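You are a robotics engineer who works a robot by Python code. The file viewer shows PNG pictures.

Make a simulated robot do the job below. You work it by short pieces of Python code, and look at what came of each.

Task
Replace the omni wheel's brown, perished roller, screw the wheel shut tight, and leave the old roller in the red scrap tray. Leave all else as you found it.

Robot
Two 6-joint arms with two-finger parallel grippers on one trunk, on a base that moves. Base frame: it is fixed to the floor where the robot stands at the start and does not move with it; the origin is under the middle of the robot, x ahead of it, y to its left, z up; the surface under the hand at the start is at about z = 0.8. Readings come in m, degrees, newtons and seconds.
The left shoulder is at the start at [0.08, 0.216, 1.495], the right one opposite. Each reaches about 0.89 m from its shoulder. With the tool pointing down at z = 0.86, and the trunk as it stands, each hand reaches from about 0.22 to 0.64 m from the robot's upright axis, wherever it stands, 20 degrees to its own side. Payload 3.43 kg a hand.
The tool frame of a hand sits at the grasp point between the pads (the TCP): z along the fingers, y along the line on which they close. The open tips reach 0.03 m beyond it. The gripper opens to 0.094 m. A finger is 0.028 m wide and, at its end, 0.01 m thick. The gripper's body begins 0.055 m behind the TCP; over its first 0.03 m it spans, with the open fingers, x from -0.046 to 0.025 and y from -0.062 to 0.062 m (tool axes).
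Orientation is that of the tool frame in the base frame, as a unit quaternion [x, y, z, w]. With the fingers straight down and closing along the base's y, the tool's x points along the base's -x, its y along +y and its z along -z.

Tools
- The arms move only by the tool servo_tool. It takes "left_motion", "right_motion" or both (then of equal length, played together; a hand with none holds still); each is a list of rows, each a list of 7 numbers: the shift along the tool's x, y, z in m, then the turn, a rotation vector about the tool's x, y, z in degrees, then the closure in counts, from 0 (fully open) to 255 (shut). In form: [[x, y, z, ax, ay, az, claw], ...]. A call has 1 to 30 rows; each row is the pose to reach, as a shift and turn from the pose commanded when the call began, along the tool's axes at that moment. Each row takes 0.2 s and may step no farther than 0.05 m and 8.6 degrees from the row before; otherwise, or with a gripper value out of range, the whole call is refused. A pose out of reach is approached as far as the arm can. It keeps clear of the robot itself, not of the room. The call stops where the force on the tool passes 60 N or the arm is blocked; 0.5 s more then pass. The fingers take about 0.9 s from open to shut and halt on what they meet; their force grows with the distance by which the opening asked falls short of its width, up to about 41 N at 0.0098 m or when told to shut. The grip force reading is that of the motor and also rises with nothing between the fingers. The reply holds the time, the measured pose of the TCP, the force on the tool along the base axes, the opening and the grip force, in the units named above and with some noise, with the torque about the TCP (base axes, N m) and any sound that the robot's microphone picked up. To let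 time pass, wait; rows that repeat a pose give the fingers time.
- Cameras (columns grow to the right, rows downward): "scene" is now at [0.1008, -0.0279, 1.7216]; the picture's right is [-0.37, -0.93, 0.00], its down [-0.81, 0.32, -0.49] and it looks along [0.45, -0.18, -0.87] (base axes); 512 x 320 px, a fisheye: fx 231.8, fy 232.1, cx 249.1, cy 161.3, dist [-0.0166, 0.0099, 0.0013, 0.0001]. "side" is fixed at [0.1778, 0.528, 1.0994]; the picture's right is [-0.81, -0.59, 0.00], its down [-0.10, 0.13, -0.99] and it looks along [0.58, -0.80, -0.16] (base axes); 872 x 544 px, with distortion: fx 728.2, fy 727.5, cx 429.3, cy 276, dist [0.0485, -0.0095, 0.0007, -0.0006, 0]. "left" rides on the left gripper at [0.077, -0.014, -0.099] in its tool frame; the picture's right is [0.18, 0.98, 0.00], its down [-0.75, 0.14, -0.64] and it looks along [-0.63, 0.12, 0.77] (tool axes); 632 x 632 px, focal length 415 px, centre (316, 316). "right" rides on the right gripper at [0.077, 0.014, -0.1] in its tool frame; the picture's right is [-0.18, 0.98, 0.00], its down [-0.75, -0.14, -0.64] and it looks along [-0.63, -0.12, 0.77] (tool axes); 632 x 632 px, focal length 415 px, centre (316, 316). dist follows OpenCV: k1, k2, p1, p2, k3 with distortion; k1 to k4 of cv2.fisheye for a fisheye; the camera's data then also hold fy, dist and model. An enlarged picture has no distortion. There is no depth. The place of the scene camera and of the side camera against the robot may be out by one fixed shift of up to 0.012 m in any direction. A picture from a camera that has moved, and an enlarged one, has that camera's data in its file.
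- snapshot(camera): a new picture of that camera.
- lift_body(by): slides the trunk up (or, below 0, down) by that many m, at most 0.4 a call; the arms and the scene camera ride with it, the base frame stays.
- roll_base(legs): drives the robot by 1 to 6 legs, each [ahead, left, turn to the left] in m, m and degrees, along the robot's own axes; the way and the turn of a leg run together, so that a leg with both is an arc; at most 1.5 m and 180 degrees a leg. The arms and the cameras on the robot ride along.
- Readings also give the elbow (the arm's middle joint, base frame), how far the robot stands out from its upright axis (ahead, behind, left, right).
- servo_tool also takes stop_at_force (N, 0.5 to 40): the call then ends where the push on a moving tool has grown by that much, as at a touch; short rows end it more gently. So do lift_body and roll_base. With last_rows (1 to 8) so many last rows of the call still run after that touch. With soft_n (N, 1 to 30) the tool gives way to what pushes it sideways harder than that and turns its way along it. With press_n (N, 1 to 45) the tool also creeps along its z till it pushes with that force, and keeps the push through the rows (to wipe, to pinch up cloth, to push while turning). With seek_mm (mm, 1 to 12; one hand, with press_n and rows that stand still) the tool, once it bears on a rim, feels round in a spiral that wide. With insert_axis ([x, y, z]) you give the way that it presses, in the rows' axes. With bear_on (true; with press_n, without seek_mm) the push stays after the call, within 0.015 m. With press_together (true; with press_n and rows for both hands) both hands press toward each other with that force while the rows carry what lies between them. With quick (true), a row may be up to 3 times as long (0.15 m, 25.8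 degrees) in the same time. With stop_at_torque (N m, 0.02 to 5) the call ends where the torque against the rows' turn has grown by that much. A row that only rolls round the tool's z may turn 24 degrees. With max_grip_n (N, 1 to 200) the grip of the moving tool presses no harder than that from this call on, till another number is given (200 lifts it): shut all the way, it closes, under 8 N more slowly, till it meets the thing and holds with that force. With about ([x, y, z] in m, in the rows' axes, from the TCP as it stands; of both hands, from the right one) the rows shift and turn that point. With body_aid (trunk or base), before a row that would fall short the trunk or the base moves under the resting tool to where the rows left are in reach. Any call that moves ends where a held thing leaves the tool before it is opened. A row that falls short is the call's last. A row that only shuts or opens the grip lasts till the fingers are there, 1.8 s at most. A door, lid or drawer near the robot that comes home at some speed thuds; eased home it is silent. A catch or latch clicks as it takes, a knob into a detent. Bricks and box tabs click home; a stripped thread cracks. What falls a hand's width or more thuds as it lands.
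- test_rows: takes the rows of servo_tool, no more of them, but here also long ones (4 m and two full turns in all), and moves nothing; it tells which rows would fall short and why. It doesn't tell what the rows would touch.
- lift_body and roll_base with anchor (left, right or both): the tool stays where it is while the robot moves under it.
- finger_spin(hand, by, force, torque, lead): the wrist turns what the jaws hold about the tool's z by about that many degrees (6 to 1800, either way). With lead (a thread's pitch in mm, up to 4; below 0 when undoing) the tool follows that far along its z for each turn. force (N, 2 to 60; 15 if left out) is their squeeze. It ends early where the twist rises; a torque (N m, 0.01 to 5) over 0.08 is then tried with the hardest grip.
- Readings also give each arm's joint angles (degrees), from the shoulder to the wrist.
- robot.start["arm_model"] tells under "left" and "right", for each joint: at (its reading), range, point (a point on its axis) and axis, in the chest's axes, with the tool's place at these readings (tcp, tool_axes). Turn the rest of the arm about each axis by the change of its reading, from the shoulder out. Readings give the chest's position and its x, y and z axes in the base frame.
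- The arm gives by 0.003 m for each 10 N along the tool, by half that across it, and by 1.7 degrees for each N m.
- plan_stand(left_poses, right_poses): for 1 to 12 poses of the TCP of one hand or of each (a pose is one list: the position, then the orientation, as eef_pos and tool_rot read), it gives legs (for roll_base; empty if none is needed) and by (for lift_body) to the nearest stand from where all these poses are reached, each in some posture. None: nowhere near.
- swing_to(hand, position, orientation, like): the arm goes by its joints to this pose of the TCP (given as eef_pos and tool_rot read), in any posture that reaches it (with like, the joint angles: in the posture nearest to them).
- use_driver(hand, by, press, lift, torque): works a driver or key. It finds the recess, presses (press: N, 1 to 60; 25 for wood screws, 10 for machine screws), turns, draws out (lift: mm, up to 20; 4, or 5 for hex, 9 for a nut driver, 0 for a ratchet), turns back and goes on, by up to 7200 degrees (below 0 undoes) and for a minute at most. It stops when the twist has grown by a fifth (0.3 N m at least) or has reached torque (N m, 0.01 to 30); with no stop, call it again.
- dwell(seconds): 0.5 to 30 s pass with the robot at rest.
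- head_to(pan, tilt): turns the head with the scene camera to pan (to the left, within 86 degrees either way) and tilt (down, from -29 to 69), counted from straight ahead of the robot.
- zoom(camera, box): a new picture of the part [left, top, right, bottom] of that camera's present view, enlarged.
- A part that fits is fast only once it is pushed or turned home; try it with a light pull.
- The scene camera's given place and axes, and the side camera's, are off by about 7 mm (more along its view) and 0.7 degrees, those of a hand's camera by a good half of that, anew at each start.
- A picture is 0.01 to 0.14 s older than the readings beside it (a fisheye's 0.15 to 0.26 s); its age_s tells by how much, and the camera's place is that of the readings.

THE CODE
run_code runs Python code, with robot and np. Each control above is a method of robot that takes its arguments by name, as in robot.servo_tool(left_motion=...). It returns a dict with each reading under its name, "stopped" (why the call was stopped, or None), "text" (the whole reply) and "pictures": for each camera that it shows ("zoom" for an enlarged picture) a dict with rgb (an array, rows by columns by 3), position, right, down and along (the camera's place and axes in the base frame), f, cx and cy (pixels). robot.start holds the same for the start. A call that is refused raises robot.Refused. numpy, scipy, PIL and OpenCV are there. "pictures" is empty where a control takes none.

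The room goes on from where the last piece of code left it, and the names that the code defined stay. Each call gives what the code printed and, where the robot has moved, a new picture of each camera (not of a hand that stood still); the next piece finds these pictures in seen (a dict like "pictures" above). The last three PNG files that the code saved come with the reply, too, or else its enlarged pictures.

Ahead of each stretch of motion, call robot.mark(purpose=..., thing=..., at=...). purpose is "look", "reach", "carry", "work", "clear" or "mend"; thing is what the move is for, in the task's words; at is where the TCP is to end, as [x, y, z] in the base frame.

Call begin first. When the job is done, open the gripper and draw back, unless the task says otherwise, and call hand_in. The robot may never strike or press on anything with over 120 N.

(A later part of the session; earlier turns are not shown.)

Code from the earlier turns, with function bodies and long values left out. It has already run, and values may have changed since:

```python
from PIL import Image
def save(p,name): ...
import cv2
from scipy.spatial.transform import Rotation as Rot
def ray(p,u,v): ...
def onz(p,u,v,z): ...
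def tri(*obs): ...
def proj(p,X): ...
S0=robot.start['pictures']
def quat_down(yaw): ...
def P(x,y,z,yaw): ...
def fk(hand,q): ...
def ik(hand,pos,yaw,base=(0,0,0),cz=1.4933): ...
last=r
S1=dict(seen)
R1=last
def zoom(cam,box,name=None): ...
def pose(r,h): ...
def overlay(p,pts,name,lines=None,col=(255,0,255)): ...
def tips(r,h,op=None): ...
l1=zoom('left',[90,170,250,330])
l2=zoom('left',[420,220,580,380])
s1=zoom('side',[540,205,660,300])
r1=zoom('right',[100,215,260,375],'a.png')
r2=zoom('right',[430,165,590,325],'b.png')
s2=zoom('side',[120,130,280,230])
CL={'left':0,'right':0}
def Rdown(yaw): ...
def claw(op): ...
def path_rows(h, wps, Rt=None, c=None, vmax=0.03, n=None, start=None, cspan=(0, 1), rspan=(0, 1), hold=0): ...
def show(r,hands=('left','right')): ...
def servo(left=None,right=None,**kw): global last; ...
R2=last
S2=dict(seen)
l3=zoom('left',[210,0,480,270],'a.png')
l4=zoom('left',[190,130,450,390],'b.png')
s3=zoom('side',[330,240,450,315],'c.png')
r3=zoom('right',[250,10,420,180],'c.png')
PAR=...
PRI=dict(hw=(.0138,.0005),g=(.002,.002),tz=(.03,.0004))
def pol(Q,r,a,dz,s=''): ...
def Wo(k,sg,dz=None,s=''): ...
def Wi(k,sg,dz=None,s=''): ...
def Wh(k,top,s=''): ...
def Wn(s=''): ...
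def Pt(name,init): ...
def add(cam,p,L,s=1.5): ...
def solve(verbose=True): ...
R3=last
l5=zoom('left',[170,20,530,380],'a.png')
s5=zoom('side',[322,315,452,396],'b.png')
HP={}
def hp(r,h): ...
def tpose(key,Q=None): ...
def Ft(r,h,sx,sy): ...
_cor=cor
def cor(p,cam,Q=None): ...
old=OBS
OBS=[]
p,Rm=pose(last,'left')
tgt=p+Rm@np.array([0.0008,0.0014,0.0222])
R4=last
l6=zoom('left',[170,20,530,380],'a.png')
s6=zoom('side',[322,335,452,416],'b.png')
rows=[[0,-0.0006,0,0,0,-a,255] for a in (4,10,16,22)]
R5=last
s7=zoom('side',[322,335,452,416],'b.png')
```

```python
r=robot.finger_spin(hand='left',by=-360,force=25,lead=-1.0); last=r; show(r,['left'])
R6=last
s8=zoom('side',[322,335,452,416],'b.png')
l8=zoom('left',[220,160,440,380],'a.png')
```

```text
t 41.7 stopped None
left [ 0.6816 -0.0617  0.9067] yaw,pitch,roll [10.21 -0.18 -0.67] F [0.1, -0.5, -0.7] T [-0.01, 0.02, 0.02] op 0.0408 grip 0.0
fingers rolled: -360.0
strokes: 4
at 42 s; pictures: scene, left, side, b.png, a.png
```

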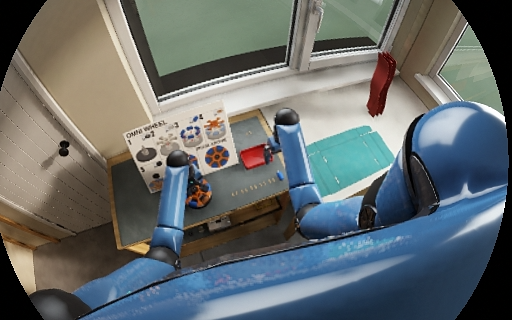

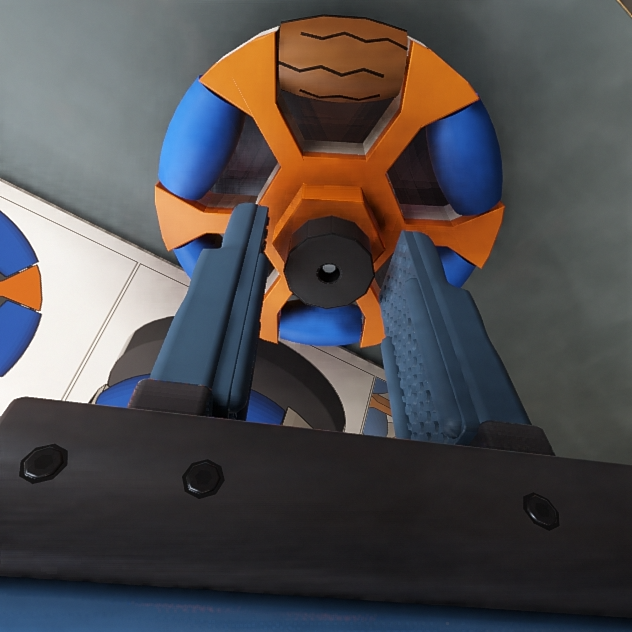

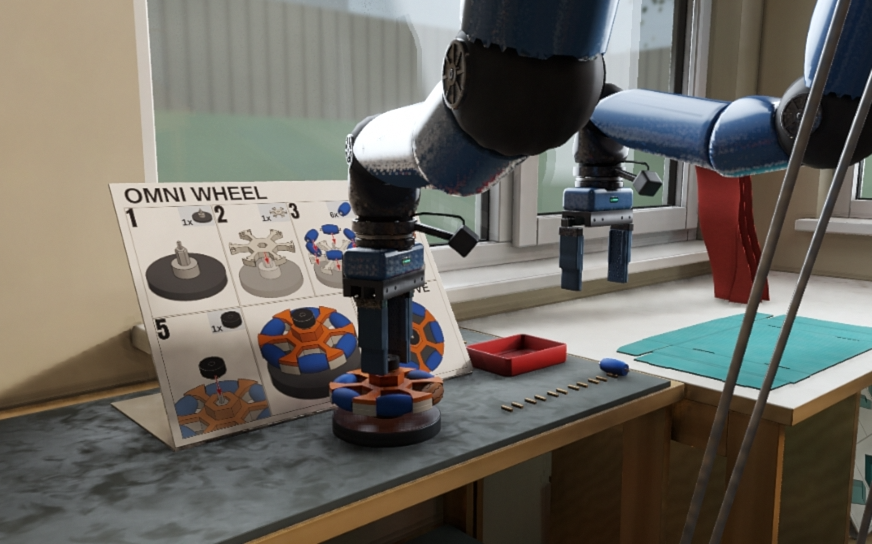

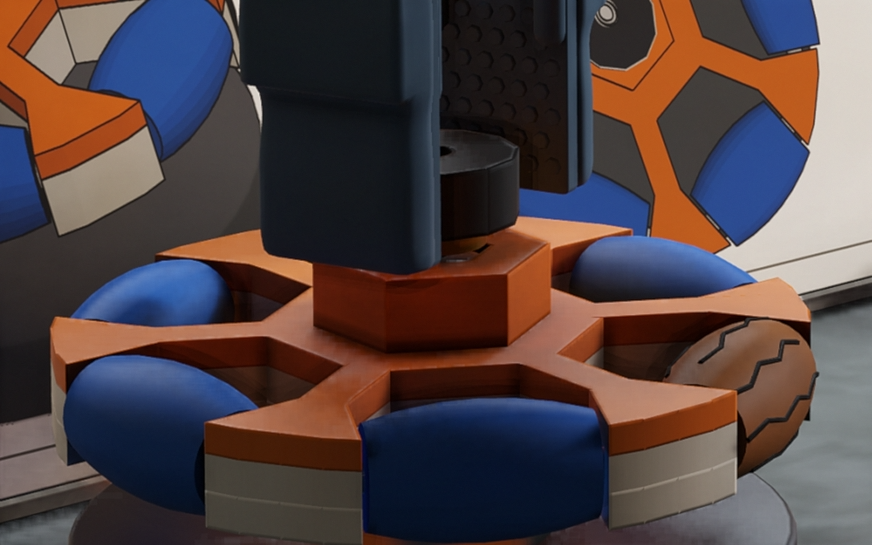

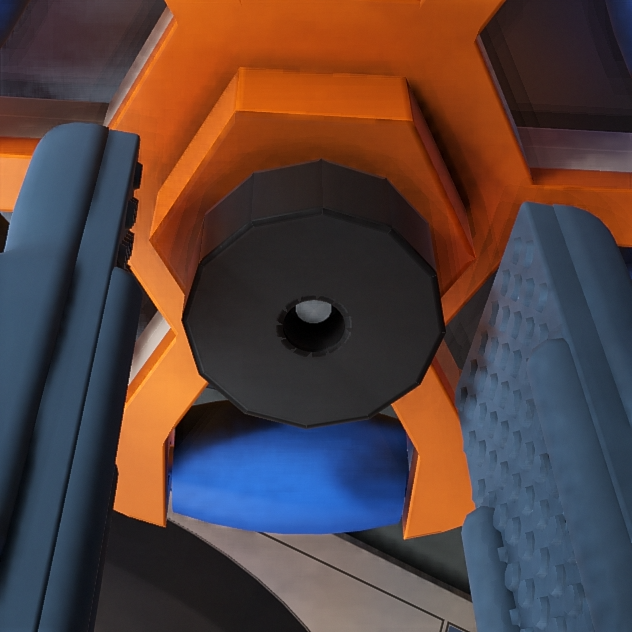

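```python
def crop(p,box,k=4): 
    im=Image.fromarray(np.asarray(p['rgb']).astype(np.uint8)).crop(box); im=im.point(lambda v:int(255*(v/255)**0.6)); return im.resize((im.width*k,im.height*k),Image.BICUBIC)
ims=[crop(p,(410,120,540,280),3) for p in(s6,s7,s8)]
W=Image.new('RGB',(sum(i.width for i in ims),ims[0].height))
for i,im in enumerate(ims):W.paste(im,(i*im.width,0))
W.save('a.png')
print('mm per px',1000*np.linalg.norm(Wn()(PAR)-s8['position'])/s8['f'])
```

```text
mm per px 0.16445933444322736
at 42 s; pictures: a.png
```

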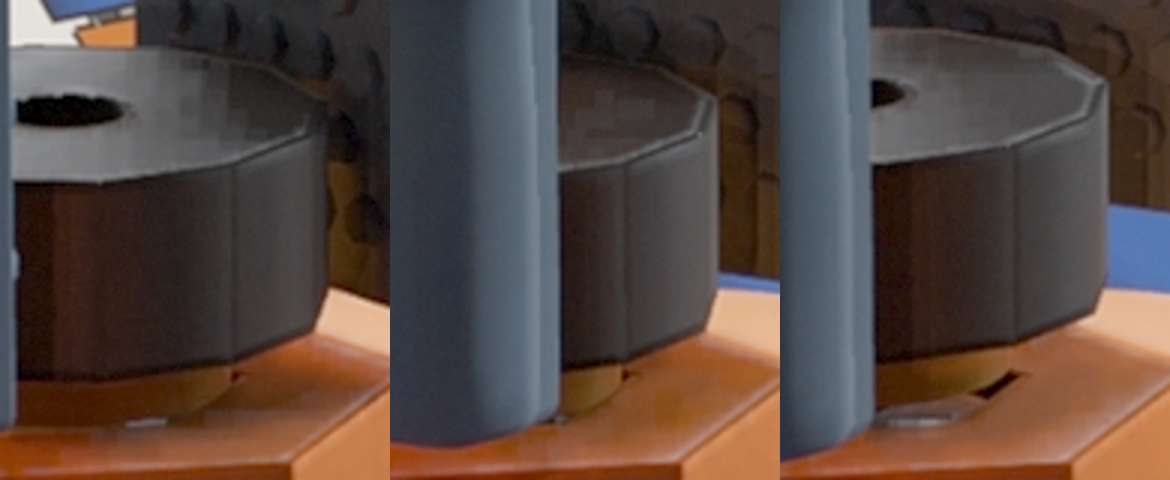

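```python
def topview(p,cam,c,z,half=0.02,n=400,yaw=0,gamma=0.55):
    q=cor(p,cam); g=np.linspace(-half,half,n)
    U,V=np.meshgrid(g,g); a=np.radians(yaw)
    ex=np.array([np.cos(a),np.sin(a),0]);ey=np.array([-np.sin(a),np.cos(a),0])
    X=np.array([c[0],c[1],z])+(-V)[...,None]*ex+(-U)[...,None]*ey   # up = +x, left = +y
    uv=proj(q,X).astype(np.float32)
    im=cv2.remap(np.asarray(p['rgb']).astype(np.uint8),uv[...,0],uv[...,1],cv2.INTER_CUBIC)
    return (255*(im/255)**gamma).astype(np.uint8)
C0=[PAR['cx'],PAR['cy']];zn=PAR['zt']+PAR['zn']
Image.fromarray(np.hstack([topview(l5,'left',C0,zn),topview(l6,'left',C0,zn),topview(R5['pictures']['left'],'left',C0,zn),topview(l8,'left',C0,zn+.001)])).save('a.png')
print(r['text'])
```

```text
Traceback (most recent call last):
  File "code22", line 11, in <module>
    Image.fromarray(np.hstack([topview(l5,'left',C0,zn),topview(l6,'left',C0,zn),topview(R5['pictures']['left'],'left',C0,zn),topview(l8,'left',C0,zn+.001)])).save('a.png')
                                                                                         ~~~~~~~~~~~~~~^^^^^^^^
KeyError: 'left'
at 42 s; pictures: none, as the robot has not moved
```

```python
Image.fromarray(np.hstack([topview(l5,'left',C0,zn),topview(l6,'left',C0,zn),topview(l8,'left',C0,zn+.001)])).save('a.png')
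print(r['text'])
```

```text
time: 41.7
left_eef_pos: [0.6816, -0.0617, 0.9067]
left_tool_rot: [-0.089, 0.996, -0.006, 0.001]
left_force: [0.1, -0.5, -0.7]
left_mean force: [-0.29, -0.15, 0.34]
left_torque: [-0.01, 0.02, 0.02]
left_opening: 0.0408
left_grip_force: 0.0
left_joint angles: [-21.3, 14.0, 0.0, 75.5, 0.5, -88.9, 44.2]
left_elbow: [0.4179, 0.1182, 1.1513]
right_eef_pos: [0.5907, -0.4051, 0.9607]
right_tool_rot: [0.111, 0.994, 0.0, 0.0]
right_force: [-0.7, 0.4, 0.7]
right_mean force: [0.25, 0.08, -0.05]
right_torque: [-0.01, 0.01, 0.03]
right_opening: 0.094
right_grip_force: 0.0
right_joint angles: [12.0, 8.3, 0.0, 92.8, 0.0, -101.1, -12.0]
right_elbow: [0.3003, -0.2729, 1.1423]
trunk travel left (down, up): [-0.826, 0.014]
robot x, y, heading: [0.1885, -0.0103, -12.9]
stands out: [0.541, 0.385, 0.334, 0.362]
chest position: [0.1907, -0.0069, 1.494]
chest axes: [[0.9754, -0.2206, -0.0003], [0.2206, 0.9754, 0.0], [0.0002, -0.0001, 1.0]]
head pan, tilt: [-21.6, 60.7]
fingers rolled: -360.0
strokes: 4
at 42 s; pictures: a.png
```

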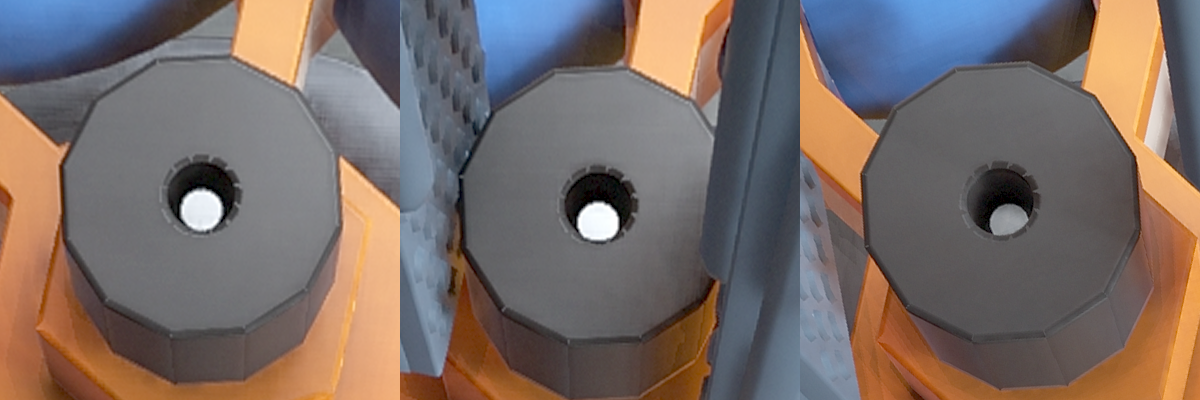

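```python
robot.mark(purpose='work',thing="unscrew the wheel's nut",at=[0.6805,-0.0626,0.912])
r=robot.finger_spin(hand='left',by=-1800,force=15,lead=-1.0); last=r; show(r,['left'])
R7=last
s9=zoom('side',[322,325,452,406],'b.png')
l9=zoom('left',[220,160,440,380],'a.png')
```

```text
t 114.7 stopped None
left [ 0.6806 -0.0634  0.909 ] yaw,pitch,roll [110.77  -0.79  -0.27] F [0.3, -0.7, 0.9] T [0.01, -0.03, 0.01] op 0.0414 grip 0.1
fingers rolled: -1000.0
strokes: 7
at 115 s; pictures: scene, left, side, b.png, a.png
```

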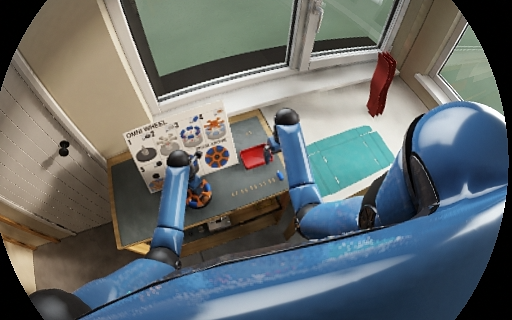

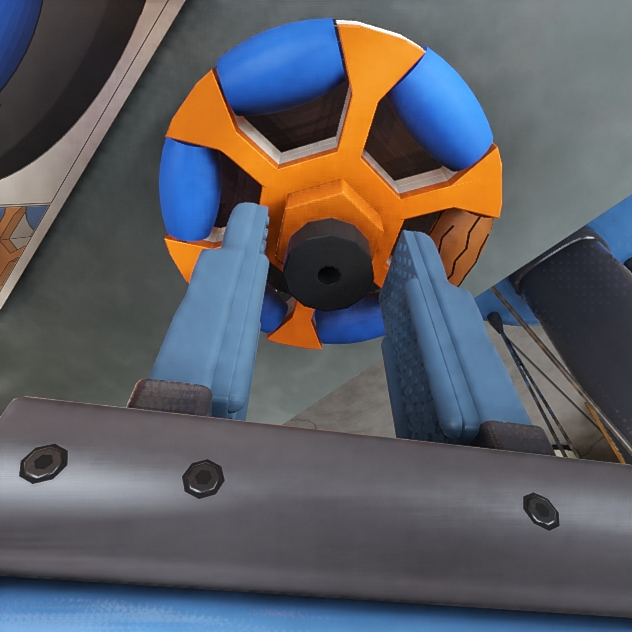

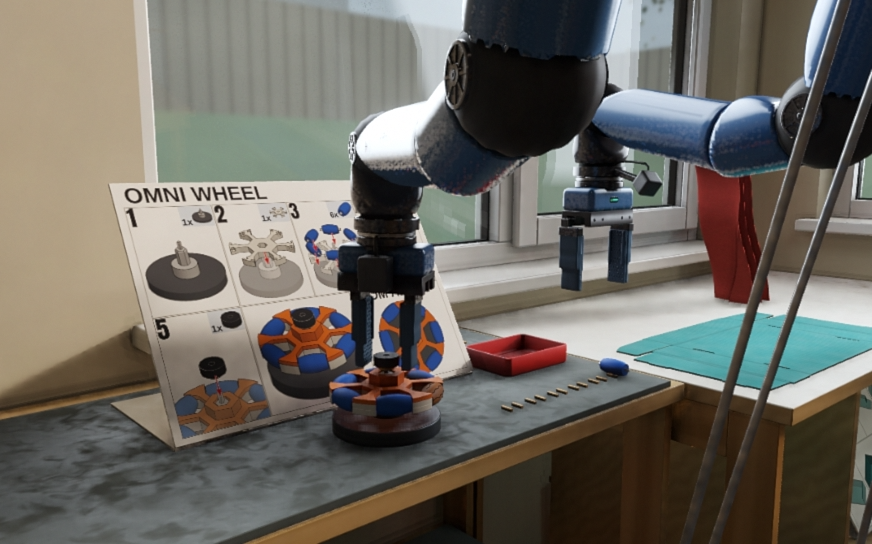

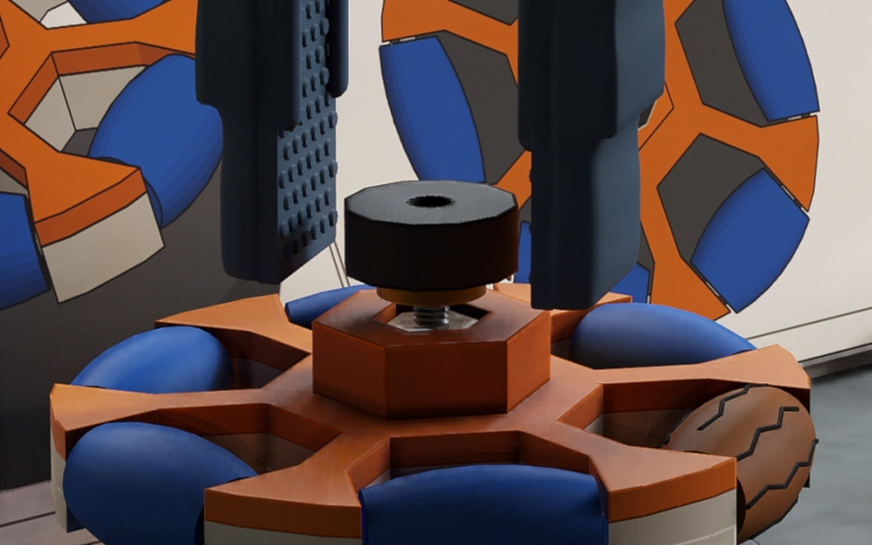

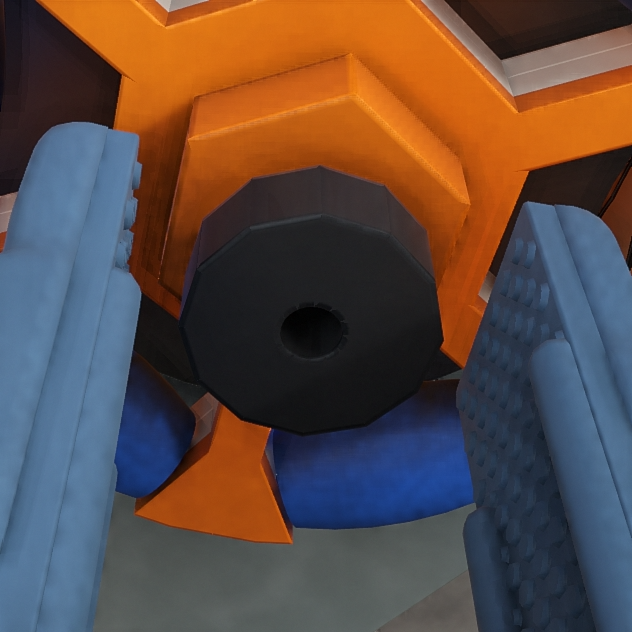

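```python
l10=zoom('left',[150,10,510,370],'c.png'); l10['key']=hp(R7,'left'); l9['key']=l10['key']
r=robot.finger_spin(hand='left',by=-1800,force=15,lead=-1.0); last=r; show(r,['left'])
R8=last
s10=zoom('side',[322,325,452,406],'b.png')
```

```text
t 131.6 stopped it has come off its thread and is still held
left [ 0.6799 -0.0614  0.9143] yaw,pitch,roll [110.78  -0.54  -0.23] F [0.4, -0.1, -0.5] T [0.02, 0.02, 0.02] op 0.0265 grip 11.9
fingers rolled: -180.0
strokes: 2
stopped: it has come off its thread and is still held
at 132 s; pictures: scene, left, side, c.png, b.png
```

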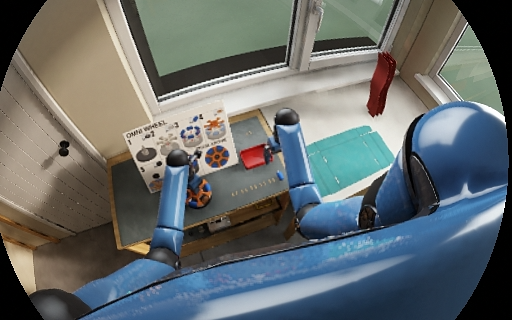

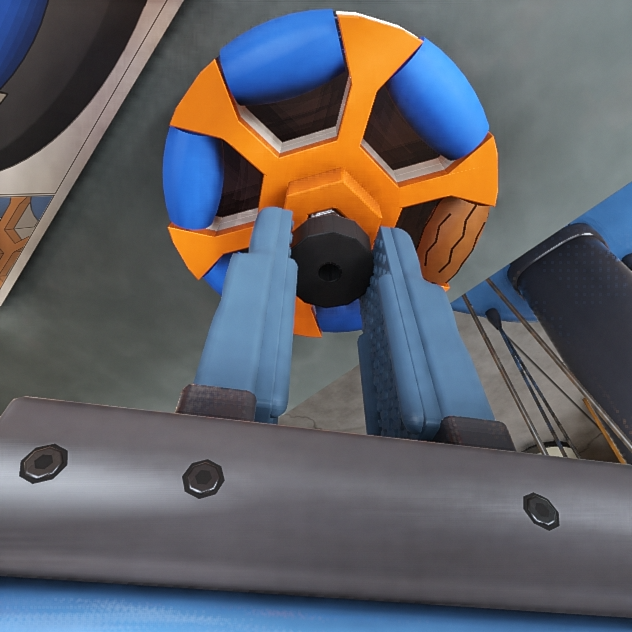

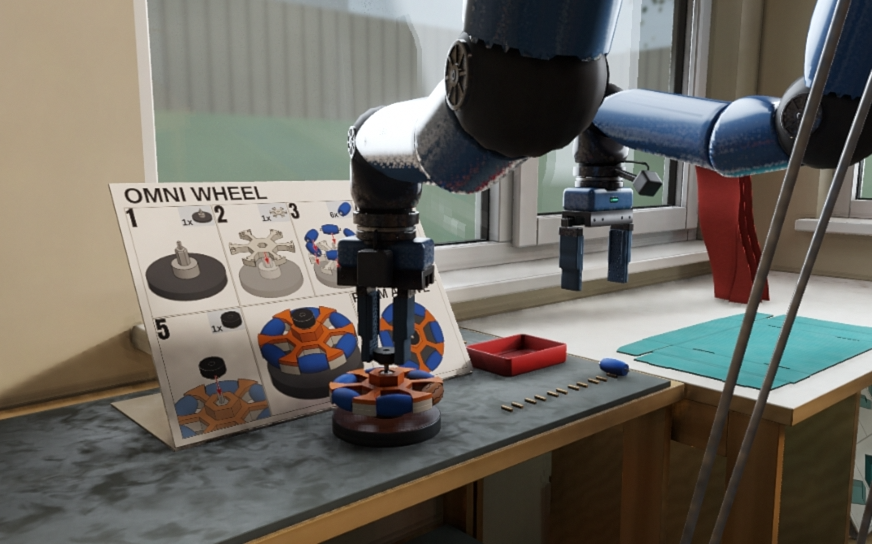

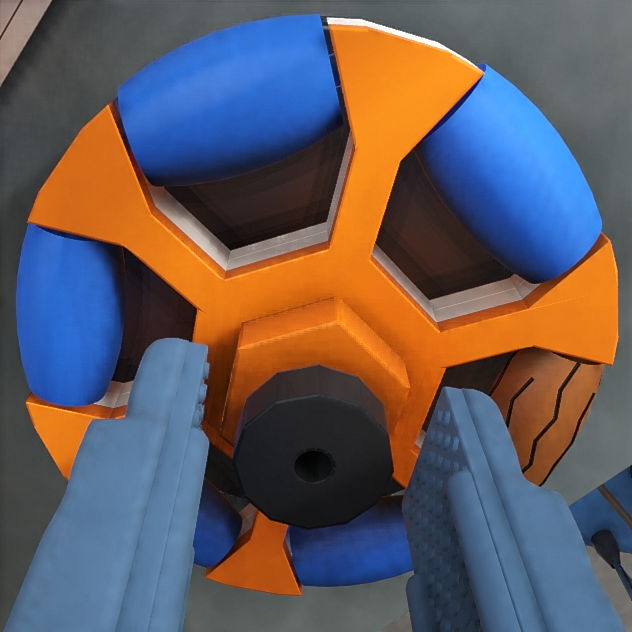

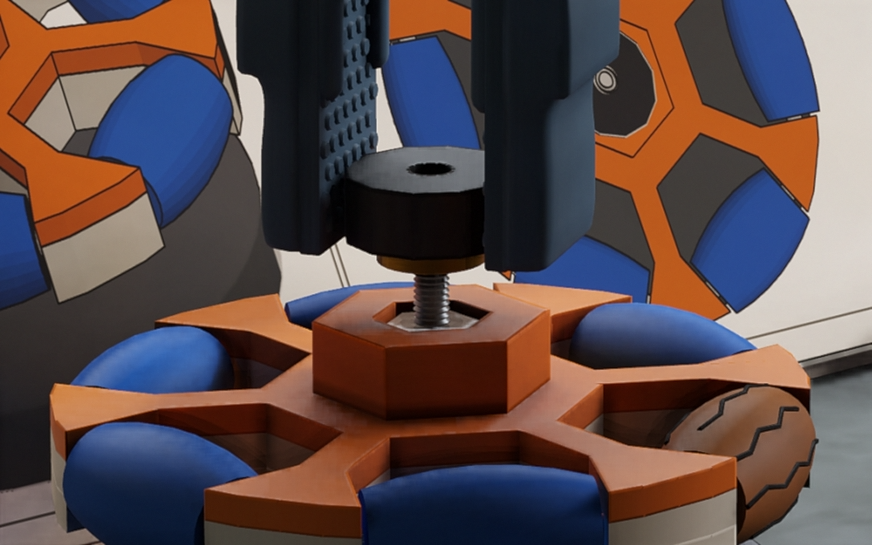

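```python
add('left',l10,[(Wo(5,-1),481,73),(Wo(5,1),329,26),(Wo(0,-1),109,104),(Wo(0,1),27,222),(Wo(1,-1),25,403),(Wo(2,-1),206,575),(Wo(2,1),301,595),(Wo(4,-1),613,365),(Wo(4,1),607,234),
 (Wi(5,-1),372,257),(Wi(5,1),329,249),(Wi(0,-1),227,278),(Wi(0,1),196,308),(Wi(4,-1),445,367),(Wi(4,1),440,331),(Ft(R7,'left',1,-1),208,345),(Ft(R7,'left',1,1),445,387)])
add('side',s9,[(Ft(R7,'left',1,1),532,307),(Ft(R7,'left',1,-1),281,280),(Ft(R7,'left',-1,-1),336,238)],3)
solve(False); print({k:round(PAR[k],4) for k in ('cx','cy','zt','th','zn','leftt0','leftt1','leftt2')})
l11=zoom('left',[220,160,440,380]); l11['key']=hp(R8,'left')
p,Rm=pose(last,'left')
NUT=np.array([0.70,0.065])
CL['left']=255
robot.mark(purpose='carry',thing="the wheel's nut",at=[0.70,0.065,0.842])
rows=path_rows('left',[p+[0,0,0.016]],n=3)
st=(p,Rm)
rows2=path_rows('left',[p+[0,0,0.016],p+[0,0,0.04],[0.70,0.065,0.945],[0.70,0.065,0.85]],Rdown(108),vmax=0.03,rspan=(0.3,0.9))
print(len(rows2)); print(np.array(rows2)[:5])
servo(left=rows2,max_grip_n=18)
R9=last
s11=zoom('side',[230,380,350,470],'b.png')
```

```text
{'cx': np.float64(0.6812), 'cy': np.float64(-0.0636), 'zt': np.float64(0.8582), 'th': np.float64(-12.1141), 'zn': np.float64(0.0277), 'leftt0': np.float64(-0.0018), 'leftt1': np.float64(-0.0033), 'leftt2': np.float64(0.0101)}
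12
[[  0.      -0.      -0.0046  -0.      -0.       0.     255.    ]
 [  0.0001  -0.0001  -0.0174  -0.      -0.       0.     255.    ]
 [ -0.0047  -0.0031  -0.0338  -0.      -0.       0.     255.    ]
 [ -0.0255  -0.015   -0.0368  -0.0038  -0.0035   0.0248 255.    ]
 [ -0.0493  -0.0287  -0.036   -0.0424  -0.0391   0.2741 255.    ]]
t 134.6 stopped None
left [0.7025 0.0649 0.8494] yaw,pitch,roll [108.39   0.07  -0.09] F [0.3, -0.3, -0.5] T [0.0, 0.01, 0.0] op 0.0261 grip 15.6
left joints allow a turn about the tool's z of: [290.0, -40.0]
at 135 s; pictures: scene, left, side, b.png
```

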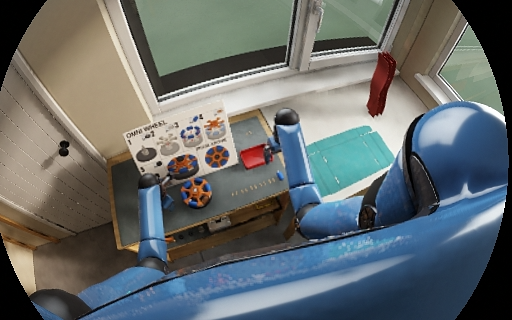

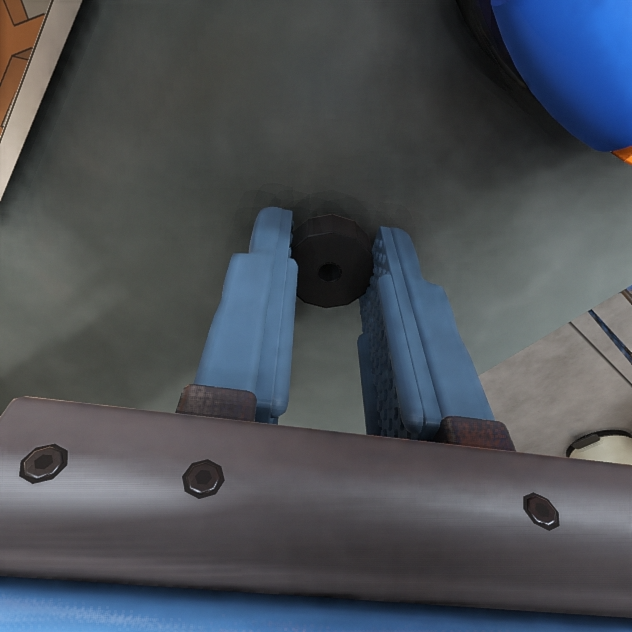

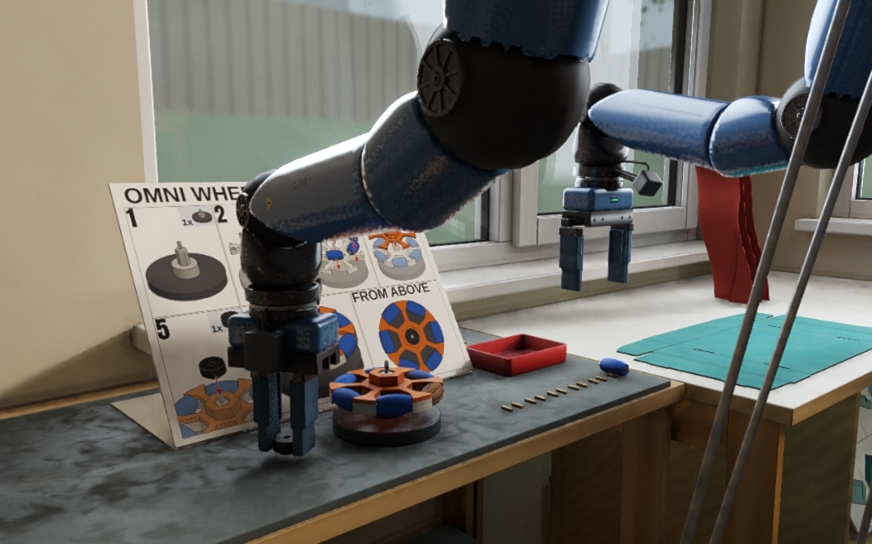

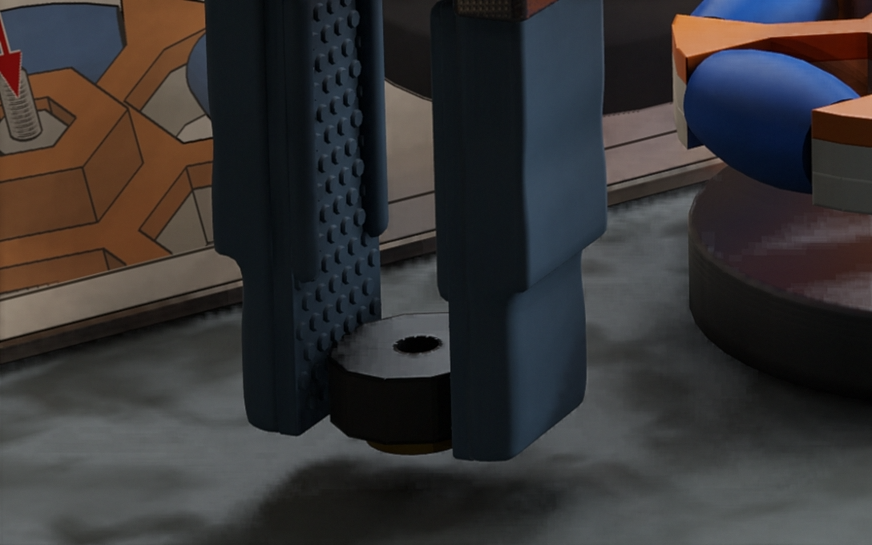

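```python
s12=zoom('side',[322,345,452,426],'a.png')
w3=zoom('scene',[172,168,222,218],'c.png')
rows=[[0,0,d,0,0,0,255] for d in (0.003,0.005,0.007,0.0085,0.010,0.0115)]
servo(left=rows,stop_at_force=3)
R10=last
s13=zoom('side',[230,380,350,470],'b.png')
```

```text
t 136.3 stopped stopped in row 6 (left hand): the force on the tool changed by as much as was asked; the commanded pose now lies on the row's line, as far along as the tool got
left [0.7003 0.0643 0.8422] yaw,pitch,roll [108.39   0.    -0.  ] F [0.3, -0.6, 0.7] T [0.03, -0.01, -0.02] op 0.0261 grip 15.8
left joints allow a turn about the tool's z of: [290.0, -40.0]
stopped in row 6 (left hand): the force on the tool changed by as much as was asked; the commanded pose now lies on the row's line, as far along as the tool got
at 136 s; pictures: scene, left, side, a.png, c.png, b.png
```

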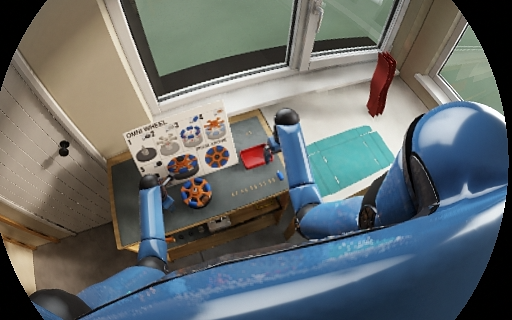

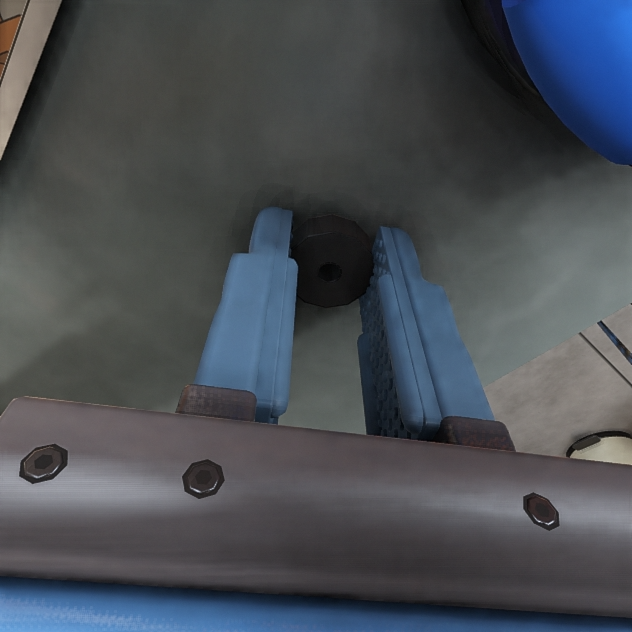

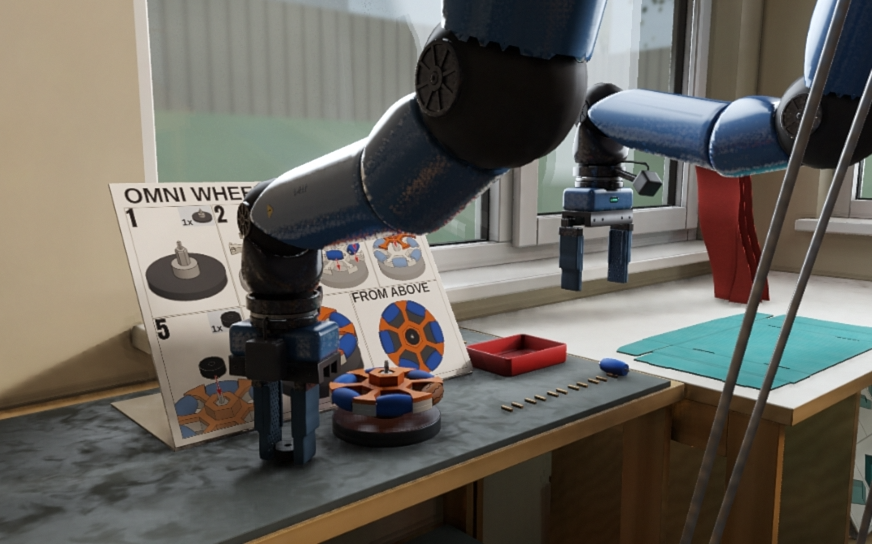

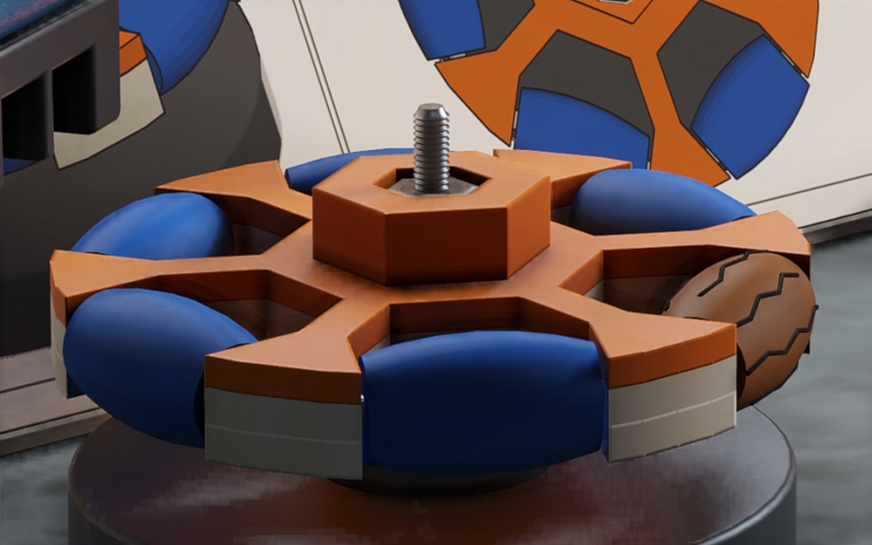

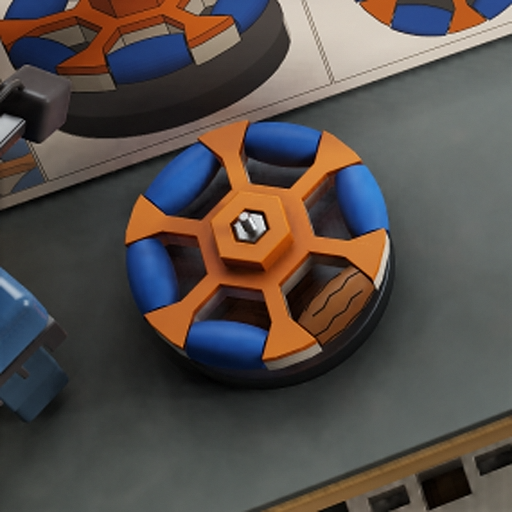

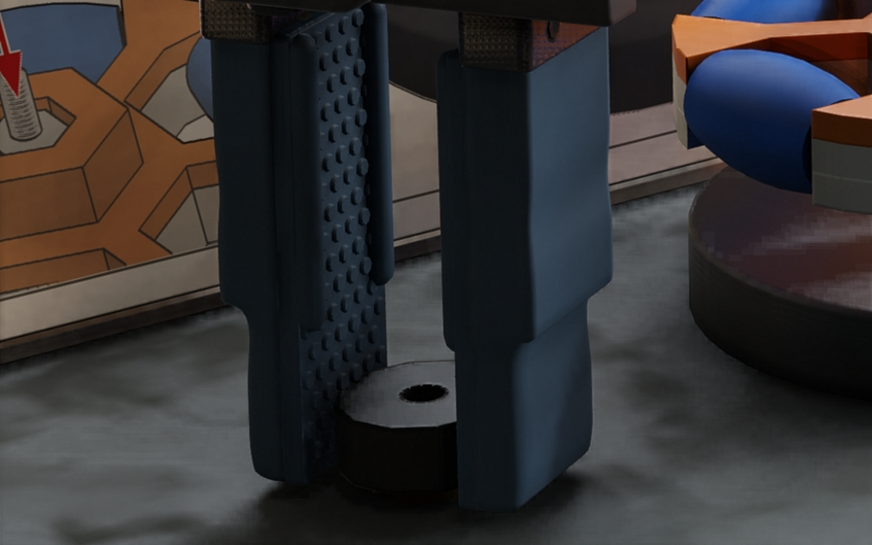

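```python
l12=zoom('left',[220,160,440,380]); l12['key']=hp(R10,'left')
p,Rm=pose(last,'left'); NUTPOSE=(p.copy(),Rm.copy())
robot.mark(purpose='clear',thing="the wheel's nut",at=[float(p[0]),float(p[1]),0.87])
servo(left=[[0,0,0,0,0,0,claw(0.046)]])
robot.mark(purpose='reach',thing="the wheel's orange top plate",at=[0.681,-0.0632,0.908])
servo(left=path_rows('left',[p+[0,0,0.095],[0.681,-0.0632,0.95],[0.681,-0.0632,0.908]],Rdown(107.9),start=(p,Rm),hold=1))
R11=last
l13=zoom('left',[150,10,510,370],'a.png'); l13['key']=hp(R11,'left')
s14=zoom('side',[322,335,452,416],'b.png')
```

```text
t 137.1 stopped None
left [0.7004 0.0643 0.8418] yaw,pitch,roll [107.98   0.    -0.  ] F [0.2, 0.3, 0.2] T [-0.02, -0.04, -0.01] op 0.0461 grip 0.0
left joints allow a turn about the tool's z of: [290.0, -40.0]
t 139.9 stopped None
left [ 0.682  -0.0618  0.9069] yaw,pitch,roll [107.98   0.    -0.  ] F [0.1, -0.6, 0.6] T [0.01, -0.03, -0.03] op 0.0461 grip 0.1
left joints allow a turn about the tool's z of: [310.0, -30.0]
at 140 s; pictures: scene, left, side, a.png, b.png
```

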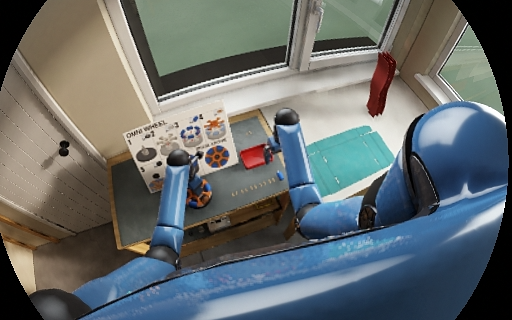

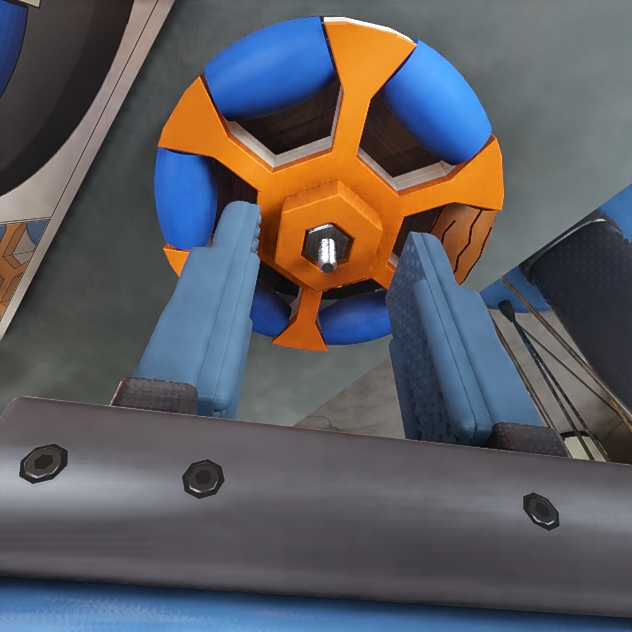

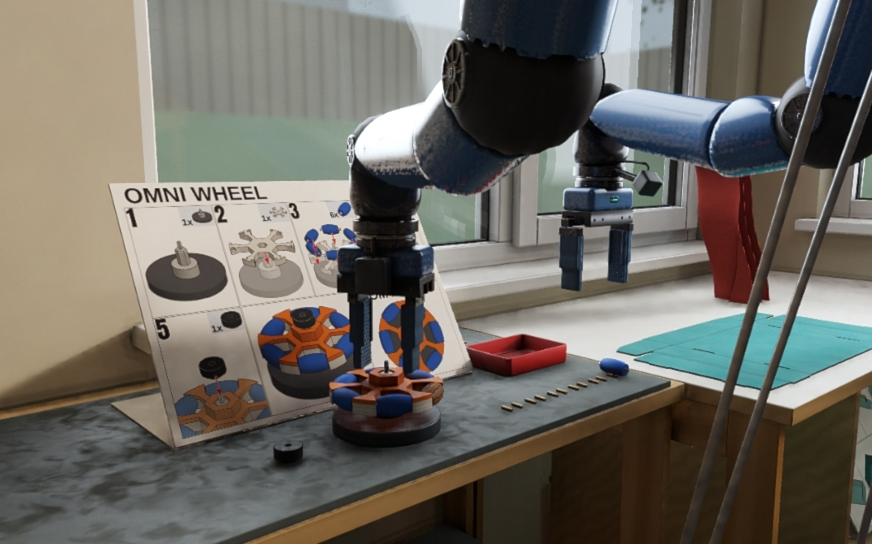

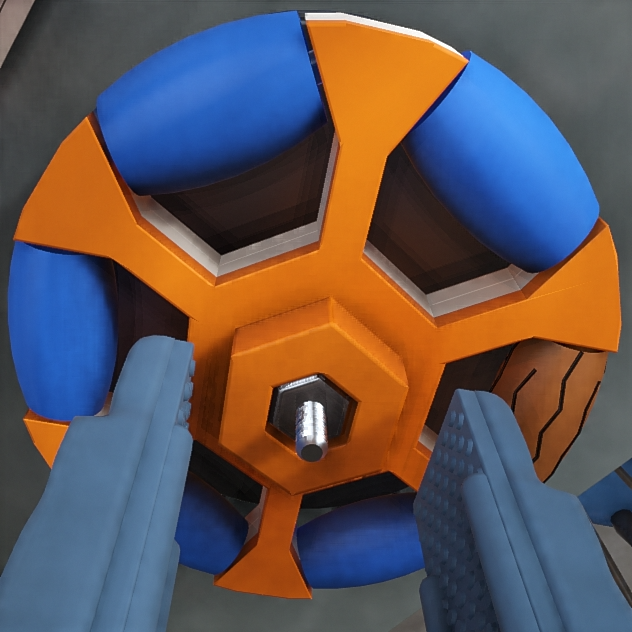

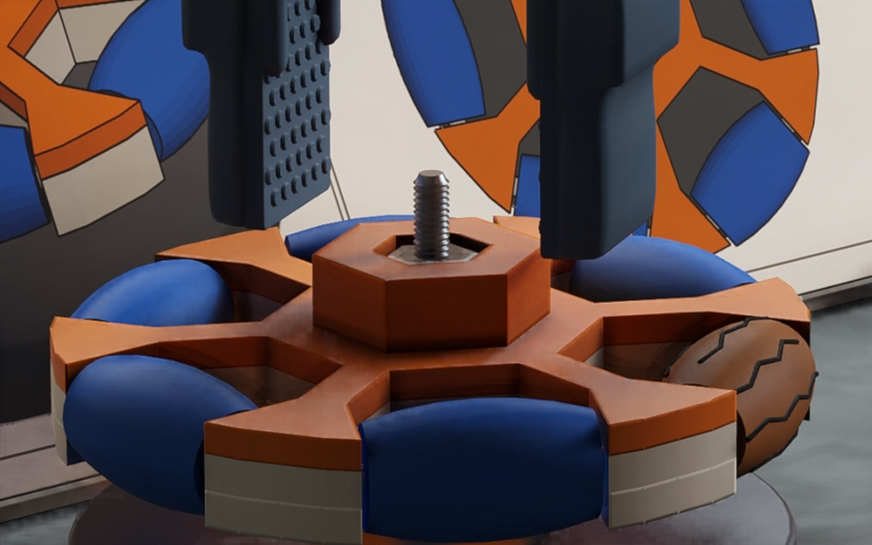

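```python
OBS=OBS[:-3]
add('side',s9,[(Ft(R7,'left',-1,1),532,307),(Ft(R7,'left',-1,-1),281,280),(Ft(R7,'left',1,-1),336,238)],3)
add('side',s14,[(Ft(R11,'left',-1,1),541,257),(Ft(R11,'left',-1,-1),264,228),(Ft(R11,'left',1,-1),331,187)],3)
PAR['zs']=0.025
Ws=lambda Q:pol(Q,0,0,Q['zs'])
add('left',l13,[(Wo(5,-1),467,62),(Wo(5,1),306,21),(Wo(0,-1),88,116),(Wo(0,1),14,239),(Wo(1,-1),23,419),(Wo(2,-1),215,584),(Wo(2,1),311,599),(Wo(4,-1),618,352),(Wo(4,1),608,224),
 (Wi(5,-1),362,257),(Wi(5,1),319,251),(Wi(0,-1),215,285),(Wi(0,1),188,318),(Wi(4,-1),444,363),(Wi(4,1),438,327),(Ft(R11,'left',1,-1),194,342),(Ft(R11,'left',1,1),456,389),(Ws,311,452),(Wh(5,1),330,323),(Wh(0,1),232,355),(Wh(4,1),408,389),(Wh(2,1),293,494)])
add('side',s14,[(Ws,431,173)],2)
solve()
p,Rm=tpose(hp(R11,'left'));print('stud top in tool',Rm.T@(Ws(PAR)-p),'hand',p)
```

```text
cx=0.6813±0.0004 cy=-0.0646±0.0005 zt=0.8583±0.0006 th=-12.0876±0.1446 Ro=0.0622±0.0002 al=12.1040±0.0454 Ri=0.0282±0.0001 be=8.5242±0.1280 Rh=0.0196±0.0001 zh=0.0120±0.0002 zn=0.0278±0.0003 t1=0.0051±0.0002 t2=0.0168±0.0002 hw=0.0140±0.0001 g=0.0010±0.0002 tz=0.0299±0.0004 sidet0=-0.0011±0.0022 sider0=0.4943±0.1131 sidet1=0.0020±0.0017 sider1=-0.5602±0.1397 sidet2=-0.0017±0.0019 sider2=-0.1986±0.0815 scenet0=-0.0008±0.0047 scener0=-0.2315±0.2938 scenet1=0.0018±0.0048 scener1=-0.2354±0.2852 scenet2=-0.0042±0.0050 scener2=-0.9529±0.3146 leftt0=-0.0022±0.0005 leftr0=-0.0357±0.1578 leftt1=-0.0032±0.0005 leftr1=-0.1142±0.1673 leftt2=0.0099±0.0006 leftr2=-0.3405±0.1276 rightt0=-0.0004±0.0009 rightr0=0.2373±0.2917 rightt1=0.0014±0.0008 rightr1=-0.1950±0.3104 rightt2=0.0066±0.0007 rightr2=-0.3357±0.1808 st10_0=0.5629±0.0008 st10_1=-0.3726±0.0010 st10_2=0.8122±0.0009 st9_0=0.5666±0.0008 st9_1=-0.3550±0.0010 st9_2=0.8120±0.0009 pinN0=0.5360±0.0008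 pinN1=-0.4012±0.0010 pinN2=0.8199±0.0009 pinF0=0.5823±0.0008 pinF1=-0.4106±0.0010 pinF2=0.8198±0.0010 l2.3_t0=0.0001±0.0006 l2.3_r0=0.0096±0.1408 l2.3_t1=0.0001±0.0006 l2.3_r1=-0.0040±0.1492 l2.3_t2=-0.0003±0.0005 l2.3_r2=0.0189±0.1480 l2.3_o=-0.0000±0.0002 r2.3_t0=-0.0003±0.0006 r2.3_r0=-0.0242±0.1449 r2.3_t1=-0.0001±0.0006 r2.3_r1=0.0824±0.1552 r2.3_t2=0.0001±0.0005 r2.3_r2=0.0254±0.1448 r2.3_o=0.0000±0.0002 l5.1_t0=-0.0003±0.0004 l5.1_r0=-0.0543±0.1325 l5.1_t1=-0.0011±0.0006 l5.1_r1=-0.0550±0.1316 l5.1_t2=0.0003±0.0004 l5.1_r2=0.0733±0.1039 l5.1_o=-0.0001±0.0002 l6.4_t0=0.0005±0.0004 l6.4_r0=-0.0766±0.1449 l6.4_t1=-0.0009±0.0005 l6.4_r1=0.1151±0.1621 l6.4_t2=0.0004±0.0004 l6.4_r2=-0.0009±0.1068 l6.4_o=0.0001±0.0002 l114.7_t0=-0.0009±0.0004 l114.7_r0=0.0209±0.1412 l114.7_t1=0.0014±0.0005 l114.7_r1=0.0470±0.1423 l114.7_t2=0.0002±0.0004 l114.7_r2=-0.0379±0.1068 l114.7_o=-0.0000±0.0002 l131.6_t0=-0.0000±0.0006 l131.6_r0=-0.0000±0.1500 l131.6_t1=-0.0000±0.0006 l131.6_r1=0.0000±0.1500 l131.6_t2=0.0000±0.0006 l131.6_r2=0.0000±0.1500 l131.6_o=-0.0000±0.0002 l136.3_t0=0.0000±0.0006 l136.3_r0=-0.0000±0.1500 l136.3_t1=-0.0000±0.0006 l136.3_r1=-0.0000±0.1500 l136.3_t2=-0.0000±0.0006 l136.3_r2=-0.0000±0.1500 l136.3_o=0.0000±0.0002 l139.9_t0=0.0009±0.0004 l139.9_r0=0.0724±0.1440 l139.9_t1=0.0007±0.0005 l139.9_r1=-0.0809±0.1440 l139.9_t2=-0.0010±0.0004 l139.9_r2=-0.0410±0.1050 l139.9_o=-0.0001±0.0002 zs=0.0248±0.0003
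rms 1.9558123533819363 [(11, 'left', 260, 465, array([4.6, 2.9])), (28, 'side', 52, 251, array([ 4.4, -1.1])), (76, 'left', 192, 514, array([-0.3, -3.4])), (87, 'left', 326, 195, array([-2. ,  7.5])), (88, 'left', 286, 190, array([-0.9,  5.1])), (92, 'left', 359, 86, array([16.4, -7.8])), (93, 'left', 367, 381, array([12. ,  1.7])), (94, 'left', 238, 93, array([15.6, -0.1])), (95, 'left', 111, 350, array([9.7, 0.5])), (100, 'left', 116, 173, array([ 4.9, -9.1])), (101, 'left', 583, 256, array([ 7.9, -8. ])), (102, 'left', 519, 415, array([ 3.8, -2.4])), (112, 'left', 164, 326, array([ 2.3, -5.9])), (113, 'left', 416, 370, array([-1.1, -5.4])), (114, 'left', 374, 487, array([-2.5, -3.9])), (126, 'left', 607, 234, array([2.7, 5.8])), (133, 'left', 208, 345, array([-1.5, 17.2])), (134, 'left', 445, 387, array([-3.1, 16.4])), (136, 'side', 281, 280, array([-7.8, -1.1])), (138, 'side', 541, 257, array([-24.1,  -1.7])), (139, 'side', 264, 228, array([-22.5,  -0.9])), (140, 'side', 331, 187, array([-20.3,  -3.6])), (156, 'left', 194, 342, array([-18.8,  11.6])), (157, 'left', 456, 389, array([-19.5,  10. ]))]
stud top in tool [0.0029 0.0026 0.0228] hand [ 0.6829 -0.0611  0.9059]
at 140 s; pictures: none, as the robot has not moved
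```

```python
def camtool(p,r,h):
    t,Rm=pose(r,h);A=np.array([p['right'],p['down'],p['along']]).T
    return Rm.T@(np.array(p['position'])-t), Rot.from_matrix(Rm.T@A).as_euler('xyz',degrees=True)
for n,p,r in[('S0',S0['left'],robot.start),('S1',S1['left'],R1),('l1',l1,R1),('S2',S2['left'],R2),('l3',l3,R2),('l5',l5,R3),('l6',l6,R4),('l8',l8,R6),('l9',l9,R7),('l10',l10,R7),('l11',l11,R8),('l12',l12,R10),('l13',l13,R11),('seen',seen['left'],R11)]:
    print(n,*camtool(p,r,'left'))
for n,p,r in[('S0',S0['right'],robot.start),('S1',S1['right'],R1),('r1',r1,R1),('r3',r3,R2)]: print(n,*camtool(p,r,'right'))
for r in (R1,R2,R3,R4,R5,R6,R7,R8,R9,R10,R11): print(r['chest position'],r['right_eef_pos'],r['robot x, y, heading'])
```

```text
S0 [ 0.0766 -0.0162 -0.0991] [-39.8862   0.0366  79.3263]
S1 [ 0.0759 -0.0171 -0.0994] [-39.9552   0.036   79.3321]
l1 [ 0.0759 -0.0171 -0.0994] [-39.9552   0.036   79.3321]
S2 [ 0.0749 -0.0161 -0.0998] [-39.7703   0.0436  79.417 ]
l3 [ 0.0749 -0.0161 -0.0998] [-39.7703   0.0436  79.417 ]
l5 [ 0.0766 -0.0157 -0.1016] [-40.0014  -0.0411  79.4224]
l6 [ 0.0759 -0.0169 -0.0991] [-39.7571   0.1447  79.3561]
l8 [ 0.076  -0.017  -0.0983] [-39.9229  -0.0294  79.3727]
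l9 [ 0.079  -0.0156 -0.0981] [-39.9041  -0.0845  79.4809]
l10 [ 0.079  -0.0156 -0.0981] [-39.9041  -0.0845  79.4809]
l11 [ 0.0788 -0.0142 -0.0992] [-40.0162  -0.2477  79.3262]
l12 [ 0.0782 -0.0153 -0.0988] [-39.9129   0.0786  79.3066]
l13 [ 0.0788 -0.0125 -0.0989] [-39.9099   0.0143  79.5239]
seen [ 0.0788 -0.0125 -0.0989] [-39.9099   0.0143  79.5239]
S0 [ 0.0773  0.0141 -0.1003] [-39.754   -0.1699 100.6668]
S1 [ 0.0787  0.0135 -0.0997] [-39.7331  -0.0495 100.4508]
r1 [ 0.0787  0.0135 -0.0997] [-39.7331  -0.0495 100.4508]
r3 [ 0.0764  0.013  -0.0999] [-39.8515   0.0516 100.6222]
[0.194, -0.0075, 1.4931] [0.5928, -0.4065, 0.9597] [0.1888, -0.0106, -13.0]
[0.1903, -0.0062, 1.4942] [0.5907, -0.4051, 0.9607] [0.1885, -0.0103, -12.9]
[0.1903, -0.0063, 1.4942] [0.5907, -0.4051, 0.9607] [0.1885, -0.0103, -12.9]
[0.1903, -0.0082, 1.4943] [0.591, -0.4054, 0.9604] [0.1885, -0.0103, -12.9]
[0.19, -0.0079, 1.4943] [0.5907, -0.4053, 0.9606] [0.1885, -0.0103, -12.9]
[0.1907, -0.0069, 1.494] [0.5907, -0.4051, 0.9607] [0.1885, -0.0103, -12.9]
[0.1907, -0.0069, 1.494] [0.5907, -0.4051, 0.9607] [0.1885, -0.0103, -12.9]
[0.1907, -0.0069, 1.494] [0.5907, -0.4051, 0.9607] [0.1885, -0.0103, -12.9]
[0.1906, -0.0069, 1.494] [0.5906, -0.4051, 0.9607] [0.1885, -0.0103, -12.9]
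[0.1907, -0.0068, 1.494] [0.5907, -0.405, 0.9607] [0.1885, -0.0103, -12.9]
[0.1906, -0.0069, 1.494] [0.5906, -0.4051, 0.9607] [0.1885, -0.0103, -12.9]
at 140 s; pictures: none, as the robot has not moved
```

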